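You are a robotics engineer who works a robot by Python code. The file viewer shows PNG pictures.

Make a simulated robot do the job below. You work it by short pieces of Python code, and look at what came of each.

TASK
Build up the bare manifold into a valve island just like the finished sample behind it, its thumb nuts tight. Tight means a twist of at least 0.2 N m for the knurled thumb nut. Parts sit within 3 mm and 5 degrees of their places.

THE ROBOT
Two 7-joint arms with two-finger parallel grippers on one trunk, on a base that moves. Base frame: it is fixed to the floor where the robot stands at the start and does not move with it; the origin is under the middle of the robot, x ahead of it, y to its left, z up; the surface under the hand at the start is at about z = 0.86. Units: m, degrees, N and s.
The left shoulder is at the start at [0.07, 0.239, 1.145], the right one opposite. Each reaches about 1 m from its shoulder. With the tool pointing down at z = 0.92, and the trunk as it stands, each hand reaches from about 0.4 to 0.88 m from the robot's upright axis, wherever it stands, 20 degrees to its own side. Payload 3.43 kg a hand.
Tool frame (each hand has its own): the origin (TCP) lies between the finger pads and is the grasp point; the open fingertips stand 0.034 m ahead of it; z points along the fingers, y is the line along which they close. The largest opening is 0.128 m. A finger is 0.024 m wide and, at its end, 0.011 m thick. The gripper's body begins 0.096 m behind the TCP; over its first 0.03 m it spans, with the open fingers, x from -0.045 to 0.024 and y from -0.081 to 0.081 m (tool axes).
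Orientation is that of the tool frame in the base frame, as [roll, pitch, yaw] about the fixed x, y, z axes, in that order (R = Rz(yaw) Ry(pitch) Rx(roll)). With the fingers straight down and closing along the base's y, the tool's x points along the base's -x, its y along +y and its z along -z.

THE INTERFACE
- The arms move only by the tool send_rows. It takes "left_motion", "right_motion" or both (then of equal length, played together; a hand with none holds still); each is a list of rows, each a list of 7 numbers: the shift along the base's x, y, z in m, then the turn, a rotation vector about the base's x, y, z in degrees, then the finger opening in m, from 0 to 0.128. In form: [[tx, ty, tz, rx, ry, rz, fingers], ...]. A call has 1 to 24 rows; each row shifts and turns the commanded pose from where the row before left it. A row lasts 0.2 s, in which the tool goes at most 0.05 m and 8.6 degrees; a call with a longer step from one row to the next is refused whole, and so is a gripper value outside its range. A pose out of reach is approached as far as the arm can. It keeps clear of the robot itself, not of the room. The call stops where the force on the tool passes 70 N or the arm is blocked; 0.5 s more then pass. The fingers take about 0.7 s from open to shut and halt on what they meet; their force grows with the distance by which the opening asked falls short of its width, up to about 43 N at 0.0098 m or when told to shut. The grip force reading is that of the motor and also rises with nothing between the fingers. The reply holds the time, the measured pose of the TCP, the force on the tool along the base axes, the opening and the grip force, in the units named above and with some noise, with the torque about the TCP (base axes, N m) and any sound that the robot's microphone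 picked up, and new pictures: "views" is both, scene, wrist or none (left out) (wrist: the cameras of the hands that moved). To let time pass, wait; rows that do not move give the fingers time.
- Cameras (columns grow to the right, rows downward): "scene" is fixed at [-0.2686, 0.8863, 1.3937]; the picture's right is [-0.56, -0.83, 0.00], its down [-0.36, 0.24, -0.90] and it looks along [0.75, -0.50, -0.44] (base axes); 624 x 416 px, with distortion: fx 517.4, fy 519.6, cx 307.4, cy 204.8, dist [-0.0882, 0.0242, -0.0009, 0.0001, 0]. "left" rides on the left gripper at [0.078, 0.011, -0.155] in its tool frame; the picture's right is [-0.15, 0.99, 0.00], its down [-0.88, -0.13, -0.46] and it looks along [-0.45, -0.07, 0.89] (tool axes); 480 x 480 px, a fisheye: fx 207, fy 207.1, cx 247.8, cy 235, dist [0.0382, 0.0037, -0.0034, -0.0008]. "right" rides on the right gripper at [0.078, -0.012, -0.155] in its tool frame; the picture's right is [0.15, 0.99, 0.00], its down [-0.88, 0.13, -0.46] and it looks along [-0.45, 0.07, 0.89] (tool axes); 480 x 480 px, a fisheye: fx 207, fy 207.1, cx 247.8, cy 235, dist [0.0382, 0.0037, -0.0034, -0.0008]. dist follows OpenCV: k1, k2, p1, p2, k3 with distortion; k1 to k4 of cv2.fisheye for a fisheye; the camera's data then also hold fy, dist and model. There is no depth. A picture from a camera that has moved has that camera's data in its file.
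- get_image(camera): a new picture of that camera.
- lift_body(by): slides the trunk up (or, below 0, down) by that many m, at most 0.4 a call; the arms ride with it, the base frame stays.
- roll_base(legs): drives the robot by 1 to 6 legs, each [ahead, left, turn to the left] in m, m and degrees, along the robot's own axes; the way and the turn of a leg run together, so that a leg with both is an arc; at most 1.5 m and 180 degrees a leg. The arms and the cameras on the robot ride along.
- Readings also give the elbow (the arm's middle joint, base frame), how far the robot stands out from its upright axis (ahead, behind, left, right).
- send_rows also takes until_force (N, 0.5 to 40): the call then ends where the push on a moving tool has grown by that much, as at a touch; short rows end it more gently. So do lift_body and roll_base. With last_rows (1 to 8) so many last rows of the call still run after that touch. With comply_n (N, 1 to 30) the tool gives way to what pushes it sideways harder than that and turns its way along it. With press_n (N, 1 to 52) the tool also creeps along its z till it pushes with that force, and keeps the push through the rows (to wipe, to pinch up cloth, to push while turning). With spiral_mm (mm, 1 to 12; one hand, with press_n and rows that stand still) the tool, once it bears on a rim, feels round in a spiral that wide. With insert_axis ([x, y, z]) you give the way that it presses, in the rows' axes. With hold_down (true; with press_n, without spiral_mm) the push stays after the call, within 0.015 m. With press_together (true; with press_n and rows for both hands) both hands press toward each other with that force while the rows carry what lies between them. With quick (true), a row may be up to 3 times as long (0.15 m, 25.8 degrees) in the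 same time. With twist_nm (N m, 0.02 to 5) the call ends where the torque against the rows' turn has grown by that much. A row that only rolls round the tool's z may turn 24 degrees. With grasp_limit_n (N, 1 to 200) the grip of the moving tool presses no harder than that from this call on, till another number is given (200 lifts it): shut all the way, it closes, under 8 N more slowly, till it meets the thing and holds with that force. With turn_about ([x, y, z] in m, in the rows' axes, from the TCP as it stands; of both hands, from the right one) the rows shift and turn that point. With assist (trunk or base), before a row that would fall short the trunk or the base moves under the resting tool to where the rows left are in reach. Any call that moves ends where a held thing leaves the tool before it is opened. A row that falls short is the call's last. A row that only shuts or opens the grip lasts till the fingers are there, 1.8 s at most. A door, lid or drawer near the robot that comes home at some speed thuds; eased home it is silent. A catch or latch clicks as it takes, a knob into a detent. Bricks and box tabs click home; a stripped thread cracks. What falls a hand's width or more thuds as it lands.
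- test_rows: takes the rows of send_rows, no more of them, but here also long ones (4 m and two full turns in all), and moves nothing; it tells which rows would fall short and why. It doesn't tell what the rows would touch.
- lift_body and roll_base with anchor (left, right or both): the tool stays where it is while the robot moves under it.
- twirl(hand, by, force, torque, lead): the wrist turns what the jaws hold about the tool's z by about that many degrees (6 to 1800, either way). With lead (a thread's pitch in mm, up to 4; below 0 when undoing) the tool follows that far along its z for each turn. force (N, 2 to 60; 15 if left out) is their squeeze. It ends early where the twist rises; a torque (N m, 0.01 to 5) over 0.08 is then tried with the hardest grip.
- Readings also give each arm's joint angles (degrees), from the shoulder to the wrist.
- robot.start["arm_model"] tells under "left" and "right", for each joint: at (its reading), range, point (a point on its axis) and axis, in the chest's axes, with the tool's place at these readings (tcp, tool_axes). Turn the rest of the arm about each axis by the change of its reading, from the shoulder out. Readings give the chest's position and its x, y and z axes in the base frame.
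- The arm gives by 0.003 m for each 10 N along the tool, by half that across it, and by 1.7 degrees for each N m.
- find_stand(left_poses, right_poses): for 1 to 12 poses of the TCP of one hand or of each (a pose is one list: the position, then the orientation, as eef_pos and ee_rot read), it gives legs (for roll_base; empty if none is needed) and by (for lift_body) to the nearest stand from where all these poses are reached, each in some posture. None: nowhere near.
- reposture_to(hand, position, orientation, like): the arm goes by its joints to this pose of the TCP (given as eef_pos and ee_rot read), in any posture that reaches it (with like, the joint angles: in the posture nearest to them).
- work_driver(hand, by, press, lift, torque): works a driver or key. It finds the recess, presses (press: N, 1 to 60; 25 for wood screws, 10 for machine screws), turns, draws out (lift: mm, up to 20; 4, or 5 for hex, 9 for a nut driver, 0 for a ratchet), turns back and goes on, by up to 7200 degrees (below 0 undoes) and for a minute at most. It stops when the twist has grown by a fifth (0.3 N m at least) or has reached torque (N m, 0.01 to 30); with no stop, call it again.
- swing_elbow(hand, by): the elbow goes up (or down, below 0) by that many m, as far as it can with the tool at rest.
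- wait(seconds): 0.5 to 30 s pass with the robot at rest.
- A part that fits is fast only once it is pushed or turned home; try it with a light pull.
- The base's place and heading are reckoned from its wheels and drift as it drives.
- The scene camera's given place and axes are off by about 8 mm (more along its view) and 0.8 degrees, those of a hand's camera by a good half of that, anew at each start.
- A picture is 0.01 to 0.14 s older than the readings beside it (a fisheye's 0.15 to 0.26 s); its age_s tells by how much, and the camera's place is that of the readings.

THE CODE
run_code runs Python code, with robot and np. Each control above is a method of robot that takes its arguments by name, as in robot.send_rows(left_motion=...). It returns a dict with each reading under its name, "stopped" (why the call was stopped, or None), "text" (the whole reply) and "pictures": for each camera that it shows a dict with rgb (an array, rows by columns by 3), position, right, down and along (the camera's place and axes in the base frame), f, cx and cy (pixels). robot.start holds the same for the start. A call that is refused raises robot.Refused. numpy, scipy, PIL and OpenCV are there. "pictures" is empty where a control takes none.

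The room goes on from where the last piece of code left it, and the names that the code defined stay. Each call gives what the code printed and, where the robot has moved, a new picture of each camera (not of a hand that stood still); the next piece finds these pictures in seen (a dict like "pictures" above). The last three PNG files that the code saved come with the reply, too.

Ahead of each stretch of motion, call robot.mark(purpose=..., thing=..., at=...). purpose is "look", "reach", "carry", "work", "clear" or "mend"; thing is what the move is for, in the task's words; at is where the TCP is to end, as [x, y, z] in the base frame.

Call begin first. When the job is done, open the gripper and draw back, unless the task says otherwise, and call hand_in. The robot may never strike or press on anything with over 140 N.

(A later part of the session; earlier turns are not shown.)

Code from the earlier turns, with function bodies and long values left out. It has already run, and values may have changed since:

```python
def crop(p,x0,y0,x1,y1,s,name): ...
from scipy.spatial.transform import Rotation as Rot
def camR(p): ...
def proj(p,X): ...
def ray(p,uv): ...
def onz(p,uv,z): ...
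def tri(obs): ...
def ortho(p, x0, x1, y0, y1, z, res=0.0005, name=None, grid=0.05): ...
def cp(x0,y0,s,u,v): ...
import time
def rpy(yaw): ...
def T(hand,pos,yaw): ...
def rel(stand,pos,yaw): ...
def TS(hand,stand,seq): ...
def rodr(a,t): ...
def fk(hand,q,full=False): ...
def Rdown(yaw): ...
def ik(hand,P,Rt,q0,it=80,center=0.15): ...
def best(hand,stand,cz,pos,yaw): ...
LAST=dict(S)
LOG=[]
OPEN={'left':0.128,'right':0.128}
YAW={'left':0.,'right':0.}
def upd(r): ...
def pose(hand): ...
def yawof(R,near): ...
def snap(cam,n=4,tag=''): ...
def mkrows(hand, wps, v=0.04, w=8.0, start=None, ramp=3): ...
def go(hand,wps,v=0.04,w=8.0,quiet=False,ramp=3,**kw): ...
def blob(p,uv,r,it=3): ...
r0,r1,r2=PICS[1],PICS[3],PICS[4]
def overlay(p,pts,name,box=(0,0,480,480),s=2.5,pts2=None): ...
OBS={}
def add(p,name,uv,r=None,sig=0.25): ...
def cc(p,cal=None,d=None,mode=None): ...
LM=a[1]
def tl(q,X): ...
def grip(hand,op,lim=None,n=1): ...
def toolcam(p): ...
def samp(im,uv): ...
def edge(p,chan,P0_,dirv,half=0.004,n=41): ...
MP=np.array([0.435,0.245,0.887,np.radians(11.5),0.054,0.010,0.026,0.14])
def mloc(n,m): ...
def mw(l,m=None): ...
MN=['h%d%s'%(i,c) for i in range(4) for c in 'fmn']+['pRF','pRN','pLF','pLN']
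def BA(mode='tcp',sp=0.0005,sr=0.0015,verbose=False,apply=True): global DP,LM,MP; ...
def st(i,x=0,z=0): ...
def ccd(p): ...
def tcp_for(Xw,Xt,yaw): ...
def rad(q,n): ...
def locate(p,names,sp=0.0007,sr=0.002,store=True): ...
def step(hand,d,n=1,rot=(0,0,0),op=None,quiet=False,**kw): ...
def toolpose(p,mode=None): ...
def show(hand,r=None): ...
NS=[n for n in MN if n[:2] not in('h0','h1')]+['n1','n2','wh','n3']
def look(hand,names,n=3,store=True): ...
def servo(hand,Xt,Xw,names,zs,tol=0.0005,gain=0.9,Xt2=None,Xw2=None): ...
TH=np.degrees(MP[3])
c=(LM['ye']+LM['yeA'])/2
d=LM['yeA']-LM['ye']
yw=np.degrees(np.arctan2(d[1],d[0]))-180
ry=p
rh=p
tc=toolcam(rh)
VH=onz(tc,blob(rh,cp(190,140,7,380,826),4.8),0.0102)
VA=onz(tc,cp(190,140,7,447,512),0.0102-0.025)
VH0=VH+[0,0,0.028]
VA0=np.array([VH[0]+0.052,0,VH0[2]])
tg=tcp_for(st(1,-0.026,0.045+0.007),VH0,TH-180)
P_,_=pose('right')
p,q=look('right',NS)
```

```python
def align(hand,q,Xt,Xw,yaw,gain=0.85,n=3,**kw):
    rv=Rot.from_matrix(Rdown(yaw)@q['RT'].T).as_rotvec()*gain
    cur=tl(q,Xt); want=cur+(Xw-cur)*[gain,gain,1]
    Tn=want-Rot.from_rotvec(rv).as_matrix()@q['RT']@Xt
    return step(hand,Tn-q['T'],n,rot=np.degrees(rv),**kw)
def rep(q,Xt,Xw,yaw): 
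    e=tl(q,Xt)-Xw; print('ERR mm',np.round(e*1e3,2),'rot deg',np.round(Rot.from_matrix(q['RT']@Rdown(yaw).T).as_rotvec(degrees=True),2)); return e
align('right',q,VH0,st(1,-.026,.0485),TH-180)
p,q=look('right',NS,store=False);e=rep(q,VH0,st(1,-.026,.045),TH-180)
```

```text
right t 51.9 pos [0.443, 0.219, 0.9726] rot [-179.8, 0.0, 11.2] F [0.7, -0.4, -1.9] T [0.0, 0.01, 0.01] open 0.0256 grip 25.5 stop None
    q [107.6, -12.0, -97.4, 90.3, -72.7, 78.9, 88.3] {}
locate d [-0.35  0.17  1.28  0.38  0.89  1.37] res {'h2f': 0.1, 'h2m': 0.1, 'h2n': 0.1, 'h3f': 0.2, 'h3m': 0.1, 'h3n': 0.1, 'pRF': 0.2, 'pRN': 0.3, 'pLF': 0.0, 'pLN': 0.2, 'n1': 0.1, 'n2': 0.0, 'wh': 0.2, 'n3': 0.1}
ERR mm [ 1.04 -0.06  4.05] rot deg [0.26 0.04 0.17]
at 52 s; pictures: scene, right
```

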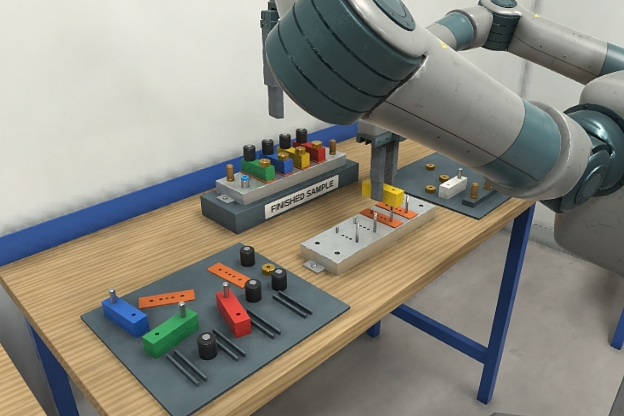

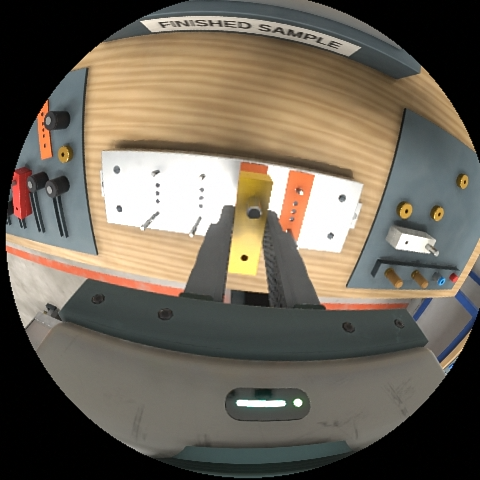

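```python
def lower(hand,dxy,segs,f,rot=(0,0,0),**kw):
    rows=[]
    for dz,n in segs: rows+=[[0,0,-dz,0,0,0,OPEN[hand]] for i in range(n)]
    rows[0][0],rows[0][1]=float(dxy[0]),float(dxy[1]); rows[0][3:6]=[float(x) for x in rot]
    r=upd(robot.send_rows(**{hand+'_motion':rows},until_force=f,**kw));show(hand);return r
lower('right',-e[:2]*.8,[(0.001,1),(0.002,4),(0.0045,7),(0.002,4)],6)
p,q=look('right',NS,store=False);e=rep(q,VH0,st(1,-.026,.002),TH-180)
crop(p,190,140,320,290,7,'a.png')
```

```text
right t 55.6 pos [0.4414, 0.219, 0.9323] rot [-180.0, 0.2, 11.3] F [2.8, -1.4, 1.3] T [-0.15, 0.07, -0.01] open 0.0256 grip 25.9 stop stopped in row 16 (right hand): the force on the tool changed by as much as was asked; the commanded pose now lies on the row's line, as far along as the tool got
    q [105.0, -13.0, -101.1, 90.9, -75.2, 75.6, 89.2] {}
locate d [ 0.55  0.68 -0.55 -0.33 -2.63  0.92] res {'h2f': 0.1, 'h2m': 0.1, 'h2n': 0.1, 'h3f': 0.1, 'h3m': 0.1, 'h3n': 0.1, 'pRF': 0.1, 'pRN': 0.1, 'pLF': 0.0, 'pLN': 0.1, 'n1': 0.3, 'n2': 0.3, 'wh': 0.2, 'n3': 3.8}
ERR mm [-0.13  0.09  3.74] rot deg [-0.05 -0.    0.23]
at 56 s; pictures: scene, right, a.png
```

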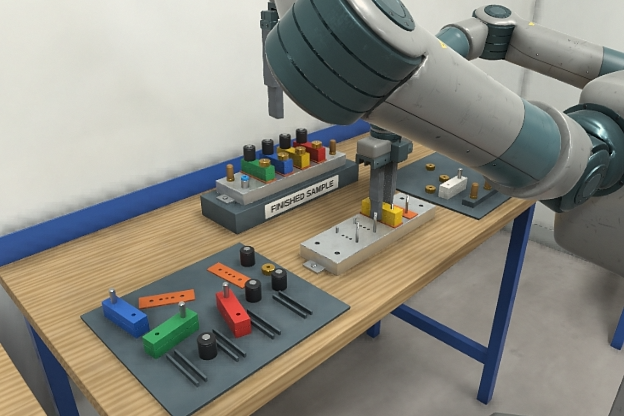

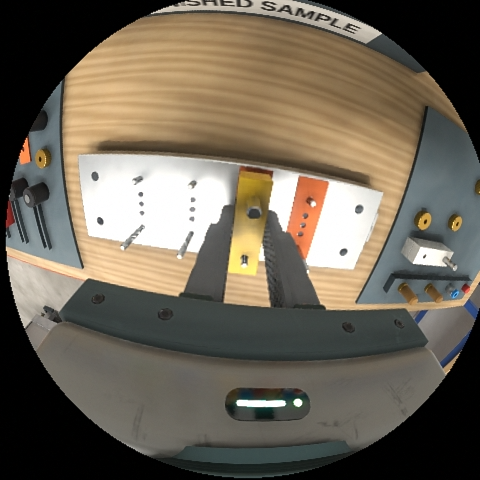

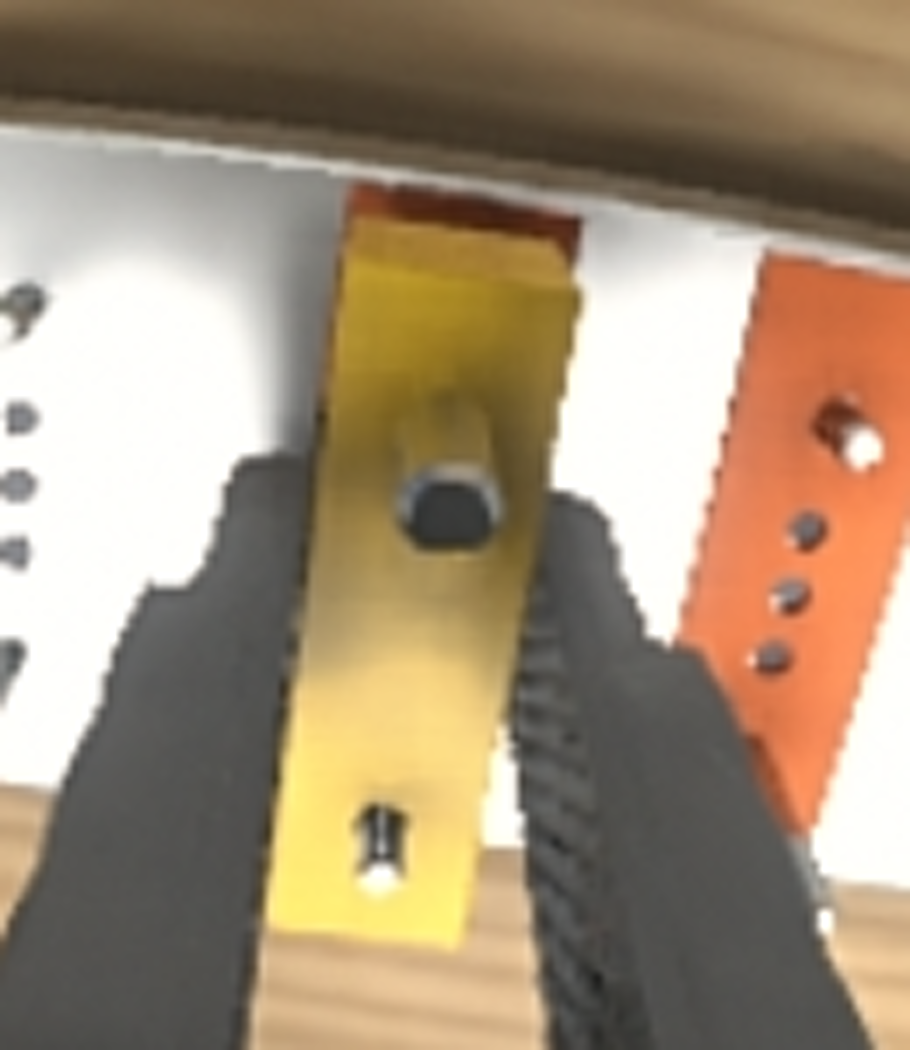

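```python
NS=[n for n in NS if n!='n3']
robot.mark(purpose='work',thing='yellow valve',at=[0.442,0.219,0.928])
r=lower('right',[0.0003,-0.0002],[(0.001,8)],15)
p,q=look('right',NS,store=False);e=rep(q,VH0,st(1,-.026,.002),TH-180)
print(r['text'][-400:])
s_=snap('scene');crop(s_,345,185,425,245,12,'a.png')
```

```text
right t 57.8 pos [0.4419, 0.2193, 0.9322] rot [-180.0, 0.3, 11.3] F [0.8, 0.1, 1.1] T [0.02, 0.0, 0.01] open 0.0256 grip 26.0 stop stopped in row 8 (right hand): the force on the tool changed by as much as was asked; the commanded pose now lies on the row's line, as far along as the tool got
    q [104.9, -13.0, -101.1, 90.7, -75.1, 75.6, 89.1] {}
locate d [-0.17  0.16 -0.68  0.85  0.23 -0.7 ] res {'h2f': 0.1, 'h2m': 0.4, 'h2n': 0.1, 'h3f': 0.1, 'h3m': 0.2, 'h3n': 0.2, 'pRF': 0.1, 'pRN': 0.0, 'pLF': 0.1, 'pLN': 0.1, 'n1': 0.2, 'n2': 0.1, 'wh': 0.2}
ERR mm [0.33 0.39 3.77] rot deg [-0.04  0.23  0.16]
el left (down, up): [-0.625, 0.315]
robot x, y, heading: [0.0008, -0.0028, 0.1]
stands out: [0.544, 0.299, 0.713, 0.308]
chest position: [0.003, 0.0022, 1.1444]
chest axes: [[1.0, 0.0, -0.0029], [0.0, 1.0, -0.0026], [0.0029, 0.0026, 1.0]]
stopped in row 8 (right hand): the force on the tool changed by as much as was asked; the commanded pose now lies on the row's line, as far along as the tool got
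at 58 s; pictures: scene, a.png
```

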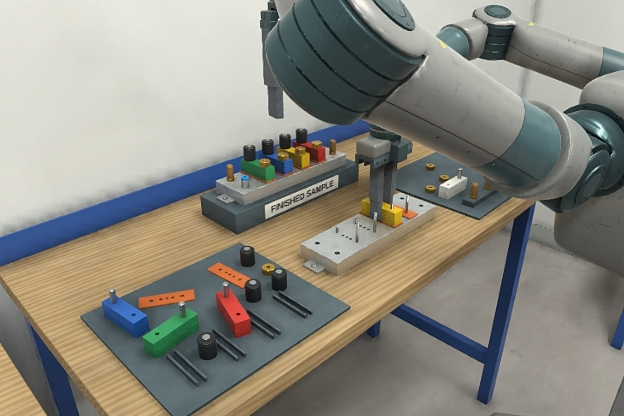

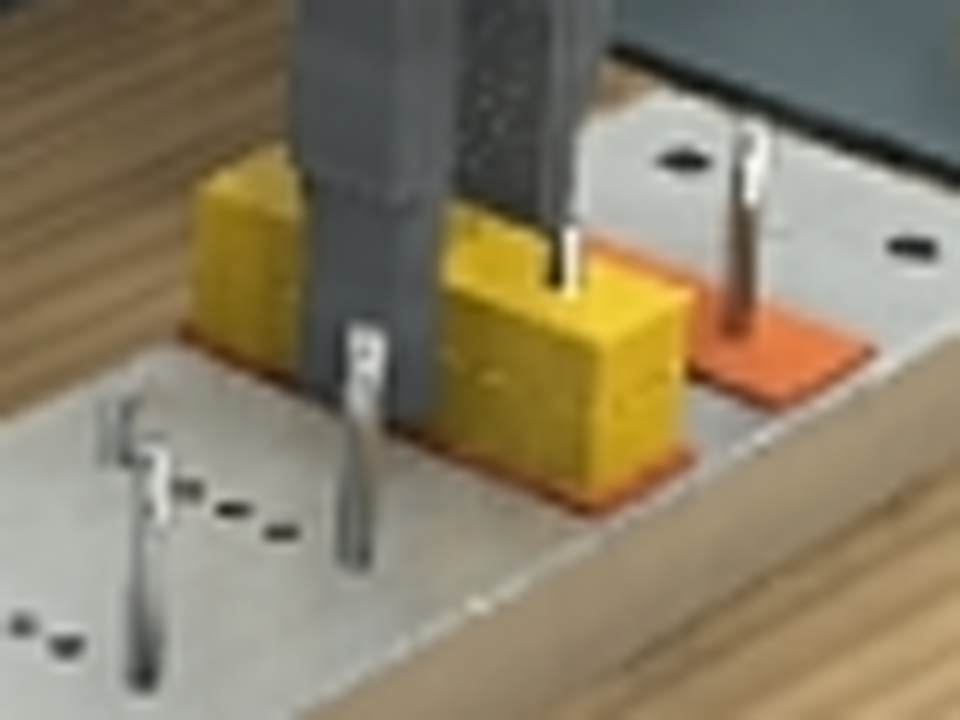

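```python
P_,_=pose('right')
robot.mark(purpose='clear',thing='yellow valve',at=list(P_+[0,0,0.065]))
grip('right',0.04)
c=LM['n3']
robot.mark(purpose='reach',thing='thumb nut',at=[c[0],c[1],0.9005])
go('right',[(P_+[0,0,0.062],None,None),(P_+[0.02,-0.04,0.075],-163,None),([c[0]-0.01,c[1]+0.02,0.97],-80,None),([c[0],c[1],0.945],None,None),([c[0],c[1],0.922],None,None)])
p,q=look('right',['n1','n2','n3','wh'])
print((LM['n3']-q['T'])@q['RT'])
crop(p,190,140,320,290,7,'a.png')
```

```text
right t 58.4 pos [0.4426, 0.2189, 0.9323] rot [-179.7, -0.1, 11.3] F [-0.5, 0.3, -0.4] T [0.0, 0.01, -0.01] open 0.0394 grip 0.1 stop None
    q [105.0, -12.7, -101.2, 91.2, -75.5, 75.2, 89.4] {'left_mean force': [-0.11, 0.36, 0.21], 'right_mean force': [0.01, -0.02, 0.11]}
right t 62.3 pos [0.6165, -0.1128, 0.9199] rot [-179.9, 0.2, 99.7] F [-0.5, -0.1, -0.6] T [0.01, -0.01, -0.01] open 0.0394 grip 0.1 stop None
    q [95.9, 28.3, -96.8, 97.7, -85.6, 85.3, -30.7] {}
locate d [-0.84  0.96  0.72  0.53  0.97  0.61] res {'n1': 0.1, 'n2': 0.0, 'n3': 0.1, 'wh': 0.1}
[-0.001  -0.0009  0.0445]
at 62 s; pictures: scene, right, a.png
```

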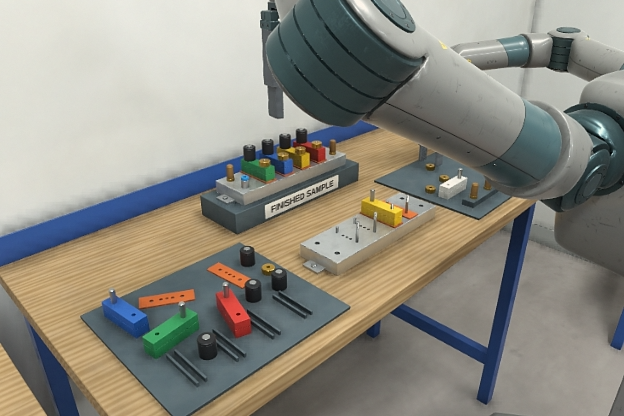

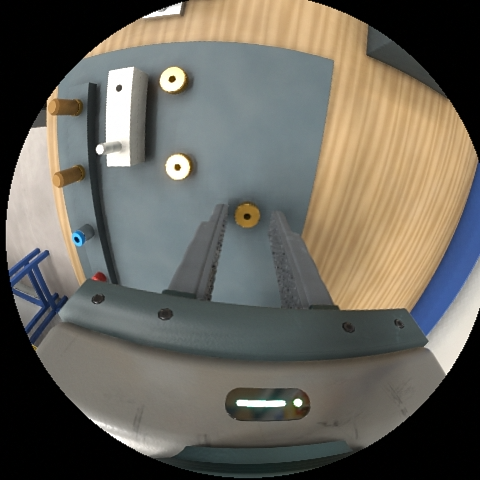

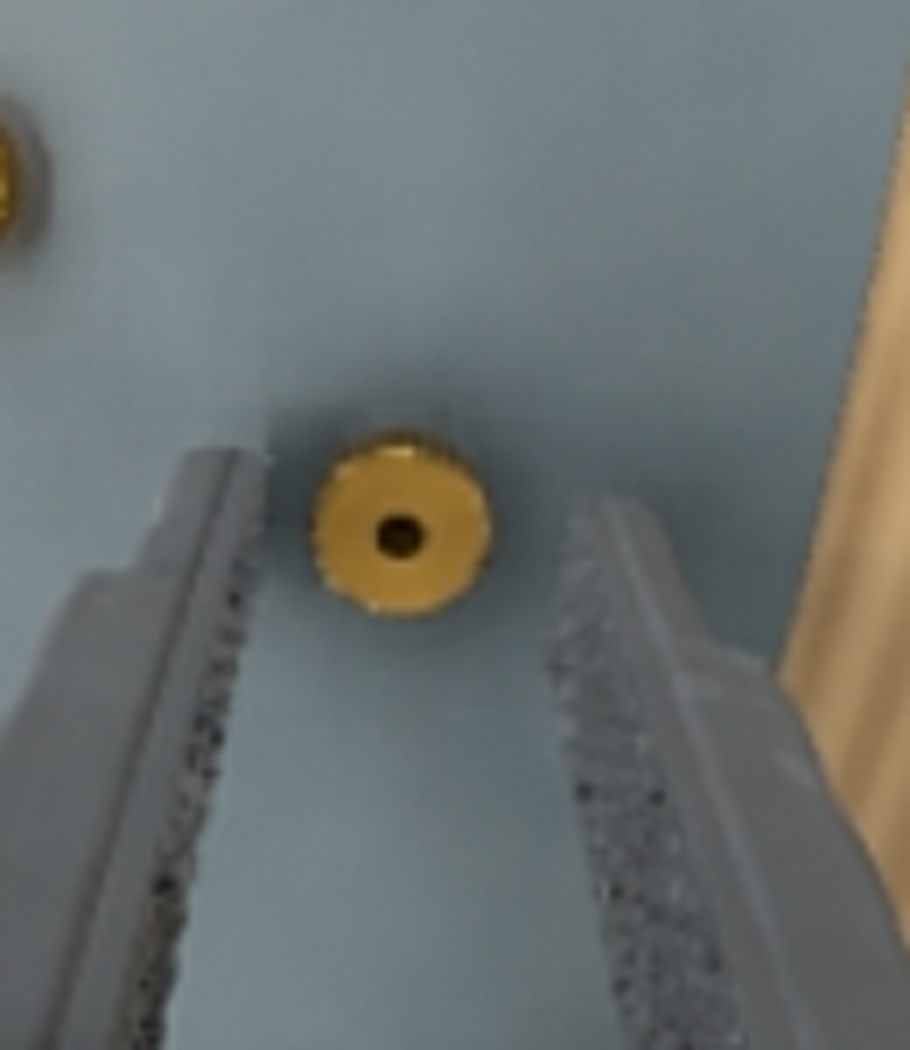

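```python
align('right',q,np.array([0,0,0.026]),LM['n3'],-80,n=4)
grip('right',0.0,25)
p,q=look('right',['n1','n2','wh']);rh=p
zt=((LM['n3']-q['T'])@q['RT'])[2]
tc=toolcam(p);NT=onz(tc,blob(p,proj(tc,[0,0,zt]),4.8,5),zt);print(NT)
crop(p,210,180,290,260,10,'a.png')
```

```text
right t 63.5 pos [0.6136, -0.1129, 0.9016] rot [180.0, 0.1, 99.7] F [-0.3, -0.1, 0.4] T [0.02, -0.03, 0.0] open 0.0394 grip 0.1 stop None
    q [94.5, 28.7, -97.4, 98.3, -87.1, 84.2, -30.4] {}
right t 64.4 pos [0.6132, -0.113, 0.9017] rot [-179.9, 0.1, 99.9] F [0.6, -0.3, 0.7] T [0.03, 0.04, 0.02] open 0.0224 grip 24.2 stop None
    q [94.5, 28.6, -97.4, 98.2, -87.0, 84.4, -30.7] {'left_mean force': [0.05, 0.0, -0.03], 'right_mean force': [0.08, -0.04, 0.02]}
locate d [ 0.49 -0.28 -0.68 -0.54 -0.41  0.32] res {'n1': 0.1, 'n2': 0.1, 'wh': 0.1}
[0.0007 0.     0.0261]
at 64 s; pictures: scene, right, a.png
```

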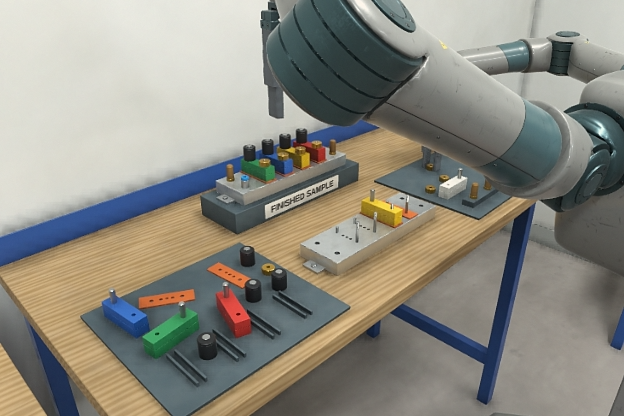

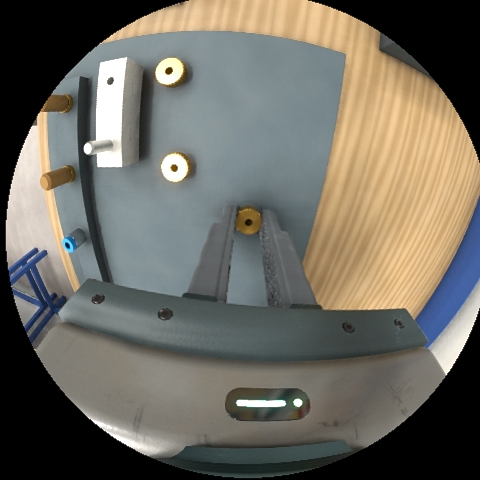

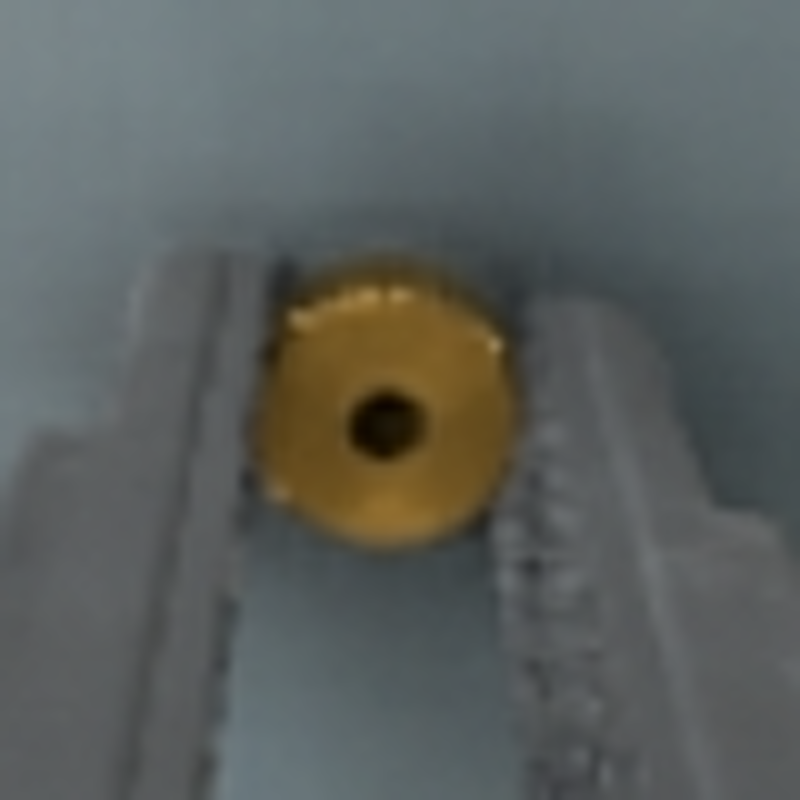

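```python
def hit(o,t,lo,hi):
    d=t-o; d=np.where(np.abs(d)<1e-9,1e-9,d); a=(np.array(lo)-o)/d;b=(np.array(hi)-o)/d
    t0=np.minimum(a,b).max();t1=np.maximum(a,b).min(); return t0<t1 and t1>0 and t0<0.995
PLACED={'valve':[1],'coil':[],'gasket':[0,1],'port':[]}
GONE={'g1a','g1b','g2a','g2b','ye','n3'}
HELD={'right':None,'left':None}
def ml(X):
    c,s=np.cos(MP[3]),np.sin(MP[3]);d=np.asarray(X)-MP[:3];return np.array([c*d[0]+s*d[1],-s*d[0]+c*d[1],d[2]])
CAND=MN+['n1','n2','n3','wh']
def visible(p):
    q=cc(p);o=p['open']/2;out=[];m=0.004
    boxes=[([-0.014-m,o-m,-0.02],[0.014+m,o+0.012+m,0.036]),([-0.014-m,-o-0.012-m,-0.02],[0.014+m,-o+m,0.036]),
           ([-0.016-m,o-m,-0.1],[0.016+m,o+0.022+m,0]),([-0.016-m,-o-0.022-m,-0.1],[0.016+m,-o+m,0]),([-0.1,-0.09,-0.13],[0.027,0.09,-0.094])]
    if HELD[p['cam']] is not None: boxes.append(HELD[p['cam']])
    mb=[([-0.048,(i-1.5)*.0552-0.018,0.001],[0.048,(i-1.5)*.0552+0.018,0.034]) for i in PLACED['valve']]
    mb+=[([0.018,(i-1.5)*.0552-0.008,0.001],[0.034,(i-1.5)*.0552+0.008,0.06]) for i in PLACED['valve']]
    mb+=[([-0.031,(i-1.5)*.0552-0.005,0.001],[-0.021,(i-1.5)*.0552+0.005,0.048]) for i in range(4)]
    mb+=[([0.008,(i-1.5)*.0552-0.018,0.001],[0.044,(i-1.5)*.0552+0.018,0.07]) for i in PLACED['coil']]
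    for n in CAND:
        if n in GONE or n not in LM or (n in MN and n[0]=='h' and int(n[1]) in PLACED['gasket']): continue
        uv=proj(q,LM[n])
        if np.hypot(uv[0]-247.8,uv[1]-235)>226 or uv.min()<10 or uv.max()>470: continue
        a=(q['position']-q['T'])@q['RT'];b=(LM[n]-q['T'])@q['RT']
        if any(hit(a,b,*bx) for bx in boxes) or any(hit(ml(q['position']),ml(LM[n]),*bx) for bx in mb): continue
        out.append(n)
    return out
def look(hand,names=None,n=3,store=True,skip=()):
    time.sleep(0.4); p=snap(hand,n); names=[k for k in (names or visible(p)) if k not in skip]
    return p,(locate(p,names,0.001,0.003,store) if names else cc(p))
NB=NT+[0,0,0.0115];HELD['right']=([-.016,-.016,0.024],[.016,.016,0.039])
tg=tcp_for(st(1,-0.026,0.045+0.008),NB,TH);print(tg)
robot.mark(purpose='carry',thing='thumb nut',at=[tg[0],tg[1],0.968])
P_,_=pose('right')
go('right',[(P_+[0,0,0.035],None,None),(P_+[-0.025,0.04,0.085],-72,None),(tg+[0.01,-0.035,0.02],TH,None),(tg+[0,0,0.012],None,None),(tg,None,None)],v=0.04,ramp=4)
p,q=look('right');e=rep(q,NB,st(1,-.026,.045),TH)
overlay(p,{**{k:proj(q,LM[k]) for k in visible(p)},**{'S%d'%i:proj(q,st(i,-.026,.045)) for i in range(4)}},'a.png',(100,130,400,310),4)
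```

```text
[0.4169 0.2141 0.9779]
right t 68.6 pos [0.4171, 0.2122, 0.9756] rot [179.6, 0.1, -169.2] F [0.5, -0.3, 0.0] T [0.0, -0.04, 0.02] open 0.0224 grip 24.3 stop None
    q [98.8, -11.2, -87.6, 95.3, -81.6, 89.4, -84.2] {}
locate d [-0.82  0.4   0.39 -0.98 -0.37  0.86] res {'h3f': 0.2, 'h3m': 0.1, 'h3n': 0.0, 'pRF': 0.2, 'pRN': 0.9, 'pLF': 0.1, 'pLN': 0.1, 'n1': 0.1, 'n2': 0.1, 'wh': 0.1}
ERR mm [-0.39 -0.96  5.86] rot deg [ 0.32  0.03 -0.22]
at 69 s; pictures: scene, right, a.png
```

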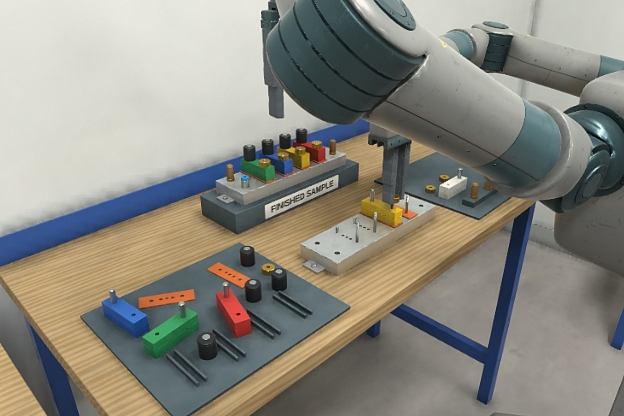

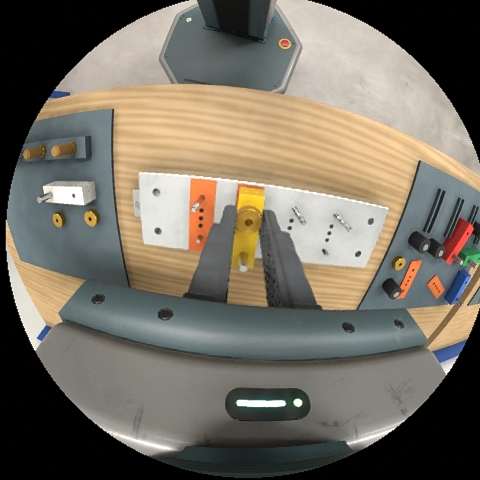

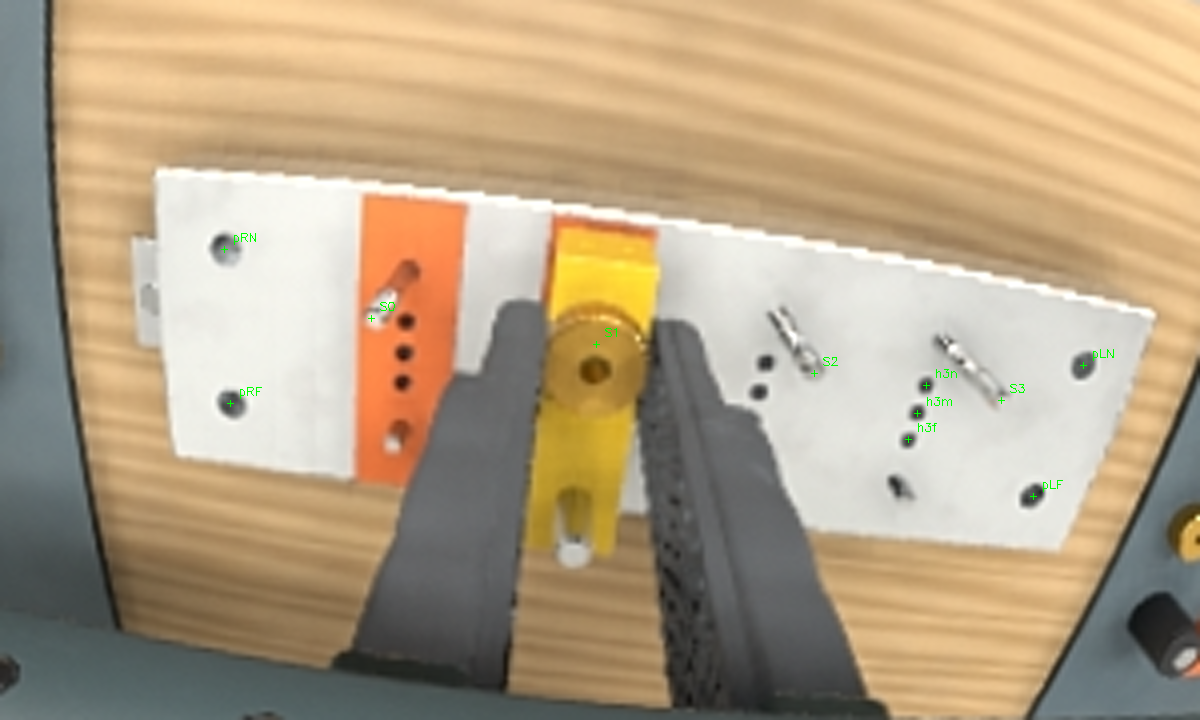

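```python
lower('right',-e[:2]*.85,[(0.0015,1),(0.002,8)],4,rot=(-0.15,0,0))
p,q=look('right',store=False);e=rep(q,NB,st(1,-.026,.045),TH)
print(LOG[-1]['text'][-300:])
crop(p,210,180,290,260,10,'a.png')
```

```text
right t 71.1 pos [0.4173, 0.2137, 0.9624] rot [179.9, -0.1, -169.1] F [-1.6, -0.9, -0.9] T [-0.07, 0.06, 0.01] open 0.0224 grip 24.2 stop stopped in row 9 (right hand): the force on the tool changed by as much as was asked; the commanded pose now lies on the row's line, as far along as the tool got
    q [97.8, -11.5, -88.6, 94.9, -82.5, 88.8, -84.5] {}
locate d [-0.43 -0.09  0.56  2.24 -0.12  0.88] res {'h3f': 0.0, 'h3m': 0.1, 'h3n': 0.1, 'pRF': 0.5, 'pRN': 0.1, 'pLF': 0.1, 'pLN': 0.1, 'n1': 0.1, 'n2': 0.2, 'wh': 0.1}
ERR mm [ 0.02 -0.09 -7.09] rot deg [ 0.21  0.2  -0.11]
.299, 0.713, 0.307]
chest position: [0.0025, 0.0027, 1.1445]
chest axes: [[1.0, 0.0, -0.0026], [0.0, 1.0, -0.0025], [0.0026, 0.0025, 1.0]]
stopped in row 9 (right hand): the force on the tool changed by as much as was asked; the commanded pose now lies on the row's line, as far along as the tool got
at 71 s; pictures: scene, right, a.png
```

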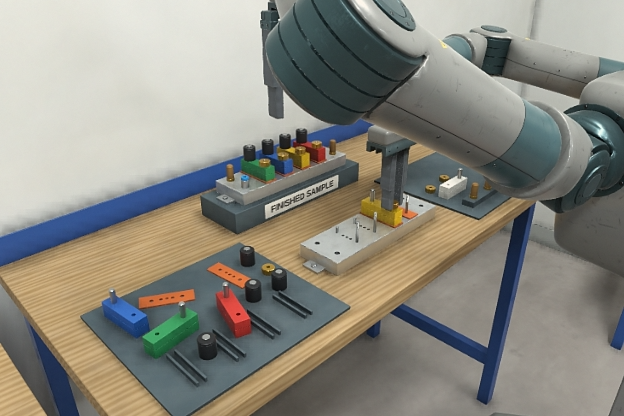

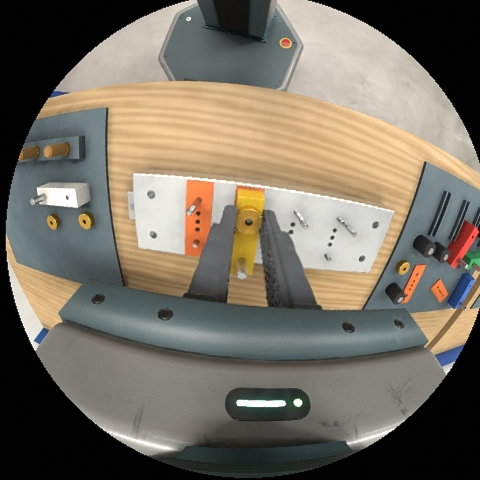

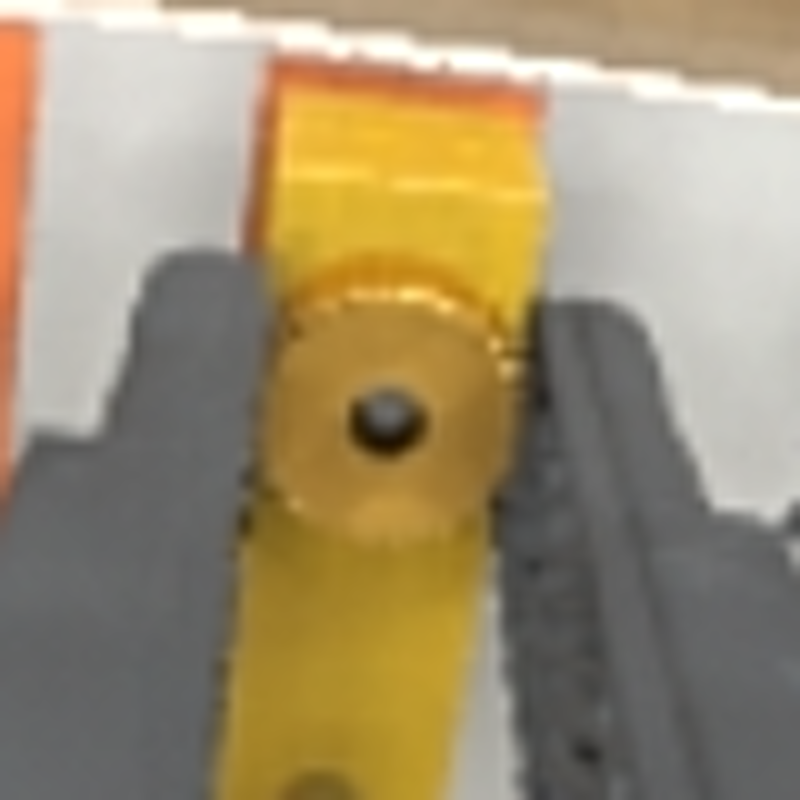

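```python
robot.mark(purpose='work',thing='thumb nut',at=[0.417,0.214,0.957])
rows=[[0,0,0,0,0,-20,0]]*11
print(robot.test_rows(right_motion=rows)['text'])
r=upd(robot.send_rows(right_motion=rows,press_n=4,twist_nm=0.2));YAW['right']-=220;show('right')
print(r['text'][-300:])
yw=yawof(pose('right')[1],YAW['right']);YAW['right']=yw
p,q=look('right',store=False);e=rep(q,NB,st(1,-.026,.045),yw)
crop(p,210,180,290,260,10,'a.png')
```

```text
every row is in reach
right t 74.3 pos [0.4162, 0.2132, 0.9623] rot [179.6, 0.7, -28.5] F [-9.7, -3.1, 2.2] T [0.07, 0.19, 0.02] open 0.0224 grip 24.7 stop None
    q [110.2, -12.7, -100.6, 94.4, -70.1, 74.0, 130.9] {}
 turn about the tool's z of: [50.0, -300.0]
trunk travel left (down, up): [-0.625, 0.315]
robot x, y, heading: [0.0008, -0.0027, 0.1]
stands out: [0.536, 0.299, 0.712, 0.309]
chest position: [0.0019, 0.0024, 1.1431]
chest axes: [[1.0, 0.0001, -0.0014], [-0.0001, 1.0, -0.0022], [0.0014, 0.0022, 1.0]]
locate d [-0.25 -0.01 -1.12  0.98 -0.15 23.17] res {'h2f': 0.1, 'h2m': 0.0, 'h3f': 0.1, 'h3m': 0.1, 'h3n': 0.0, 'pRF': 0.2, 'pRN': 0.3, 'pLF': 0.1, 'pLN': 0.1, 'n1': 0.1, 'wh': 0.1}
ERR mm [-0.3   0.07 -7.98] rot deg [-0.02  0.7   1.27]
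at 74 s; pictures: scene, right, a.png
```

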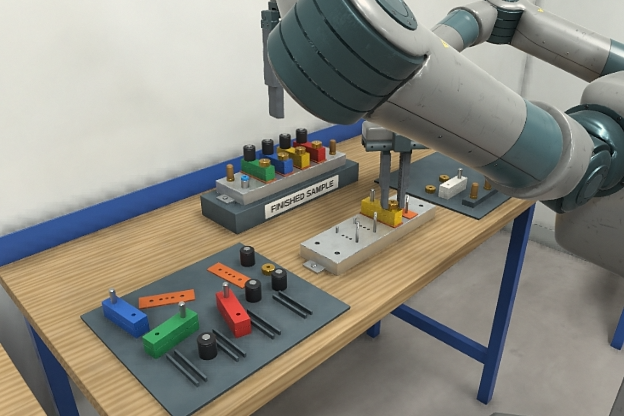

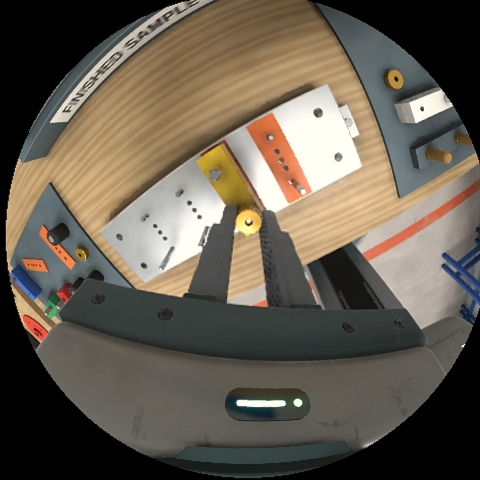

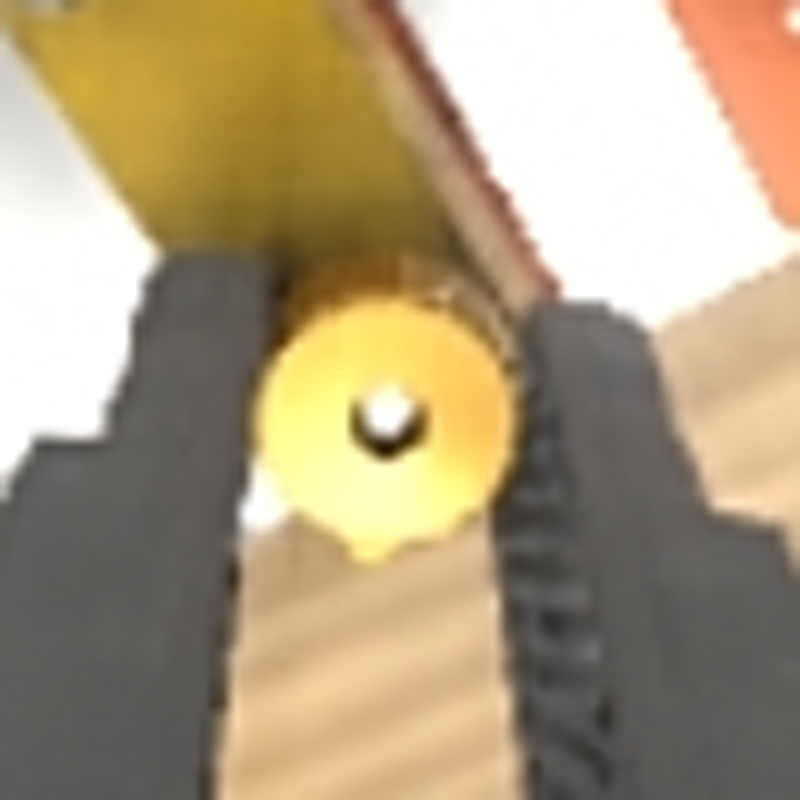

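```python
step('right',[-0.0009,-0.0003,0],1)
r=upd(robot.twirl(hand='right',by=720,force=15,torque=0.3,lead=1.0));show('right')
print(r['text'][-500:])
OPEN['right']=r['right_opening']
def sync(hand):
    q7=LAST[hand+'_joint angles'][6]; near=11-(q7+88) if hand=='right' else 11+(q7+95)
    YAW[hand]=yawof(pose(hand)[1],near); return YAW[hand]
yw=sync('right');print(yw)
p,q=look('right',store=False);e=rep(q,np.array([0,0,0.0375]),st(1,-.026,.045),yw)
crop(p,210,180,290,260,10,'a.png')
s_=snap('scene');crop(s_,345,185,425,245,12,'b.png')
```

```text
right t 74.7 pos [0.4162, 0.2132, 0.9623] rot [179.5, 0.7, -28.6] F [-7.5, -1.3, 1.1] T [0.04, 0.21, 0.02] open 0.0224 grip 24.7 stop None
    q [110.2, -12.8, -100.6, 94.3, -70.1, 74.0, 130.9] {}
right t 105.8 pos [0.4162, 0.2131, 0.9589] rot [179.7, 0.6, -29.1] F [-0.4, 0.2, 1.4] T [-0.03, 0.03, 0.0] open 0.0359 grip 0.0 stop None
    q [106.0, -12.0, -96.9, 94.9, -74.5, 78.4, 133.5] {'left_mean force': [0.29, 0.12, 0.18], 'right_mean force': [0.63, -0.76, 0.25], 'fingers rolled': 720.0, 'strokes': 5}
an force: [0.63, -0.76, 0.25]
right_ft_torque: [-0.03, 0.03, 0.0]
right_opening: 0.0359
right_grasp_force: 0.0
right_joint angles: [106.0, -12.0, -96.9, 94.9, -74.5, 78.4, 133.5]
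right_elbow: [0.4698, -0.1222, 1.2548]
trunk travel left (down, up): [-0.625, 0.315]
robot x, y, heading: [0.0008, -0.0028, 0.1]
stands out: [0.546, 0.299, 0.713, 0.307]
chest position: [0.0028, 0.0034, 1.1451]
chest axes: [[1.0, 0.0, -0.0028], [0.0, 1.0, -0.0027], [0.0028, 0.0027, 1.0]]
fingers rolled: 720.0
strokes: 5
-209.10000000000002
locate d [-0.41 -0.06  0.16  1.36  1.37  0.84] res {'h2f': 0.1, 'h3f': 0.2, 'h3m': 0.1, 'h3n': 0.0, 'pRF': 0.2, 'pRN': 0.2, 'pLF': 0.3, 'pLN': 0.1, 'n1': 0.1, 'wh': 0.1}
ERR mm [ -0.52  -0.21 -10.78] rot deg [ 0.12  0.73 -0.01]
at 106 s; pictures: scene, right, a.png, b.png
```

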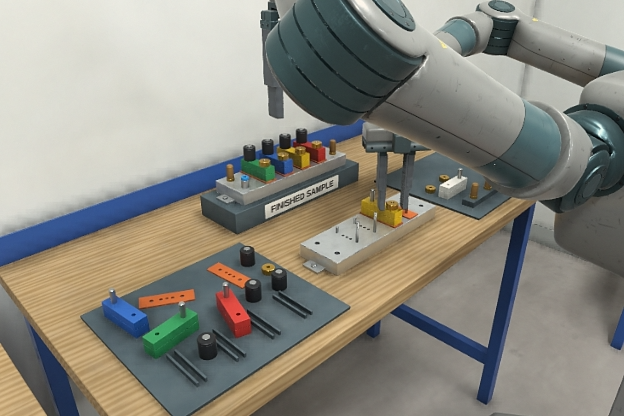

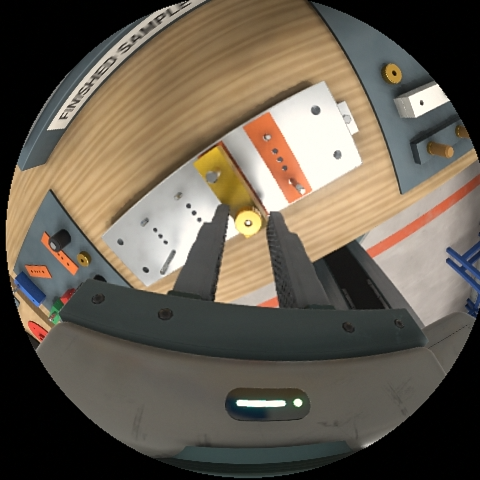

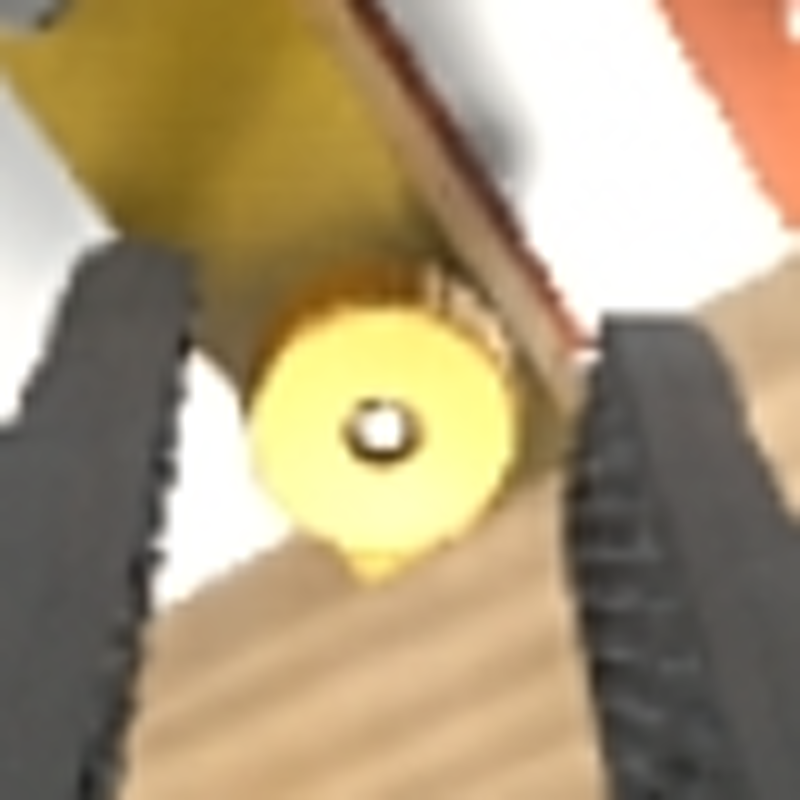

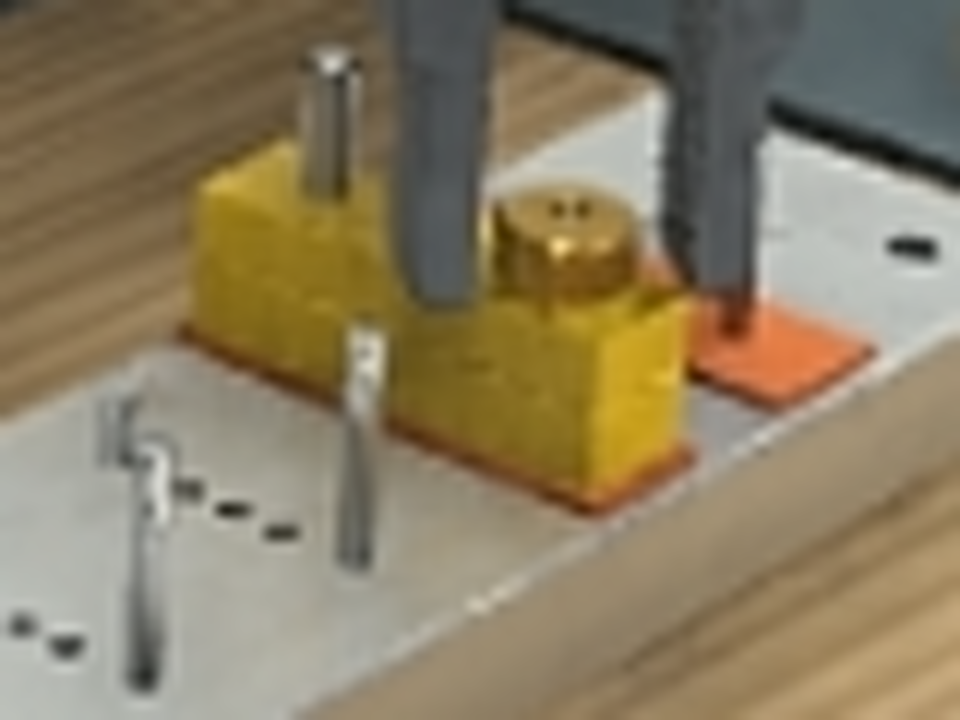

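```python
r=upd(robot.twirl(hand='right',by=1080,force=15,torque=0.3,lead=0.8));show('right')
print(r['text'][-300:])
OPEN['right']=r['right_opening']
yw=sync('right');print(yw)
p,q=look('right',store=False);e=rep(q,np.array([0,0,0.0375]),st(1,-.026,.045),yw)
crop(p,210,180,290,260,10,'a.png')
s_=snap('scene');crop(s_,345,185,425,245,12,'b.png')
```

```text
right t 136.9 pos [0.4161, 0.2141, 0.958] rot [179.7, 1.3, -4.1] F [0.0, 0.5, -0.7] T [-0.01, 0.02, -0.05] open 0.0367 grip 0.0 stop the twist at the wrist rose to the torque asked for
    q [102.4, -11.8, -93.9, 94.2, -77.1, 82.6, 108.8] {'left_mean force': [0.06, -0.17, -0.28], 'right_mean force': [0.17, -0.28, 0.06], 'fingers rolled': 511.0, 'strokes': 5}
15]
robot x, y, heading: [0.0008, -0.0028, 0.1]
stands out: [0.55, 0.299, 0.713, 0.307]
chest position: [0.0029, 0.0034, 1.1451]
chest axes: [[1.0, 0.0, -0.0028], [0.0, 1.0, -0.0027], [0.0028, 0.0027, 1.0]]
fingers rolled: 511.0
strokes: 5
stopped: the twist at the wrist rose to the torque asked for
-184.09999999999997
locate d [ 0.36  0.11 -0.33  0.29 -0.22 -0.64] res {'h2f': 0.1, 'h2m': 0.0, 'h2n': 0.1, 'h3f': 0.0, 'h3m': 0.1, 'h3n': 0.1, 'pRF': 0.2, 'pRN': 0.1, 'pLF': 0.0, 'pLN': 0.0, 'n1': 0.0, 'wh': 0.1}
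ERR mm [ -0.32   0.42 -12.36] rot deg [-0.19  1.27 -0.06]
at 137 s; pictures: scene, right, a.png, b.png
```

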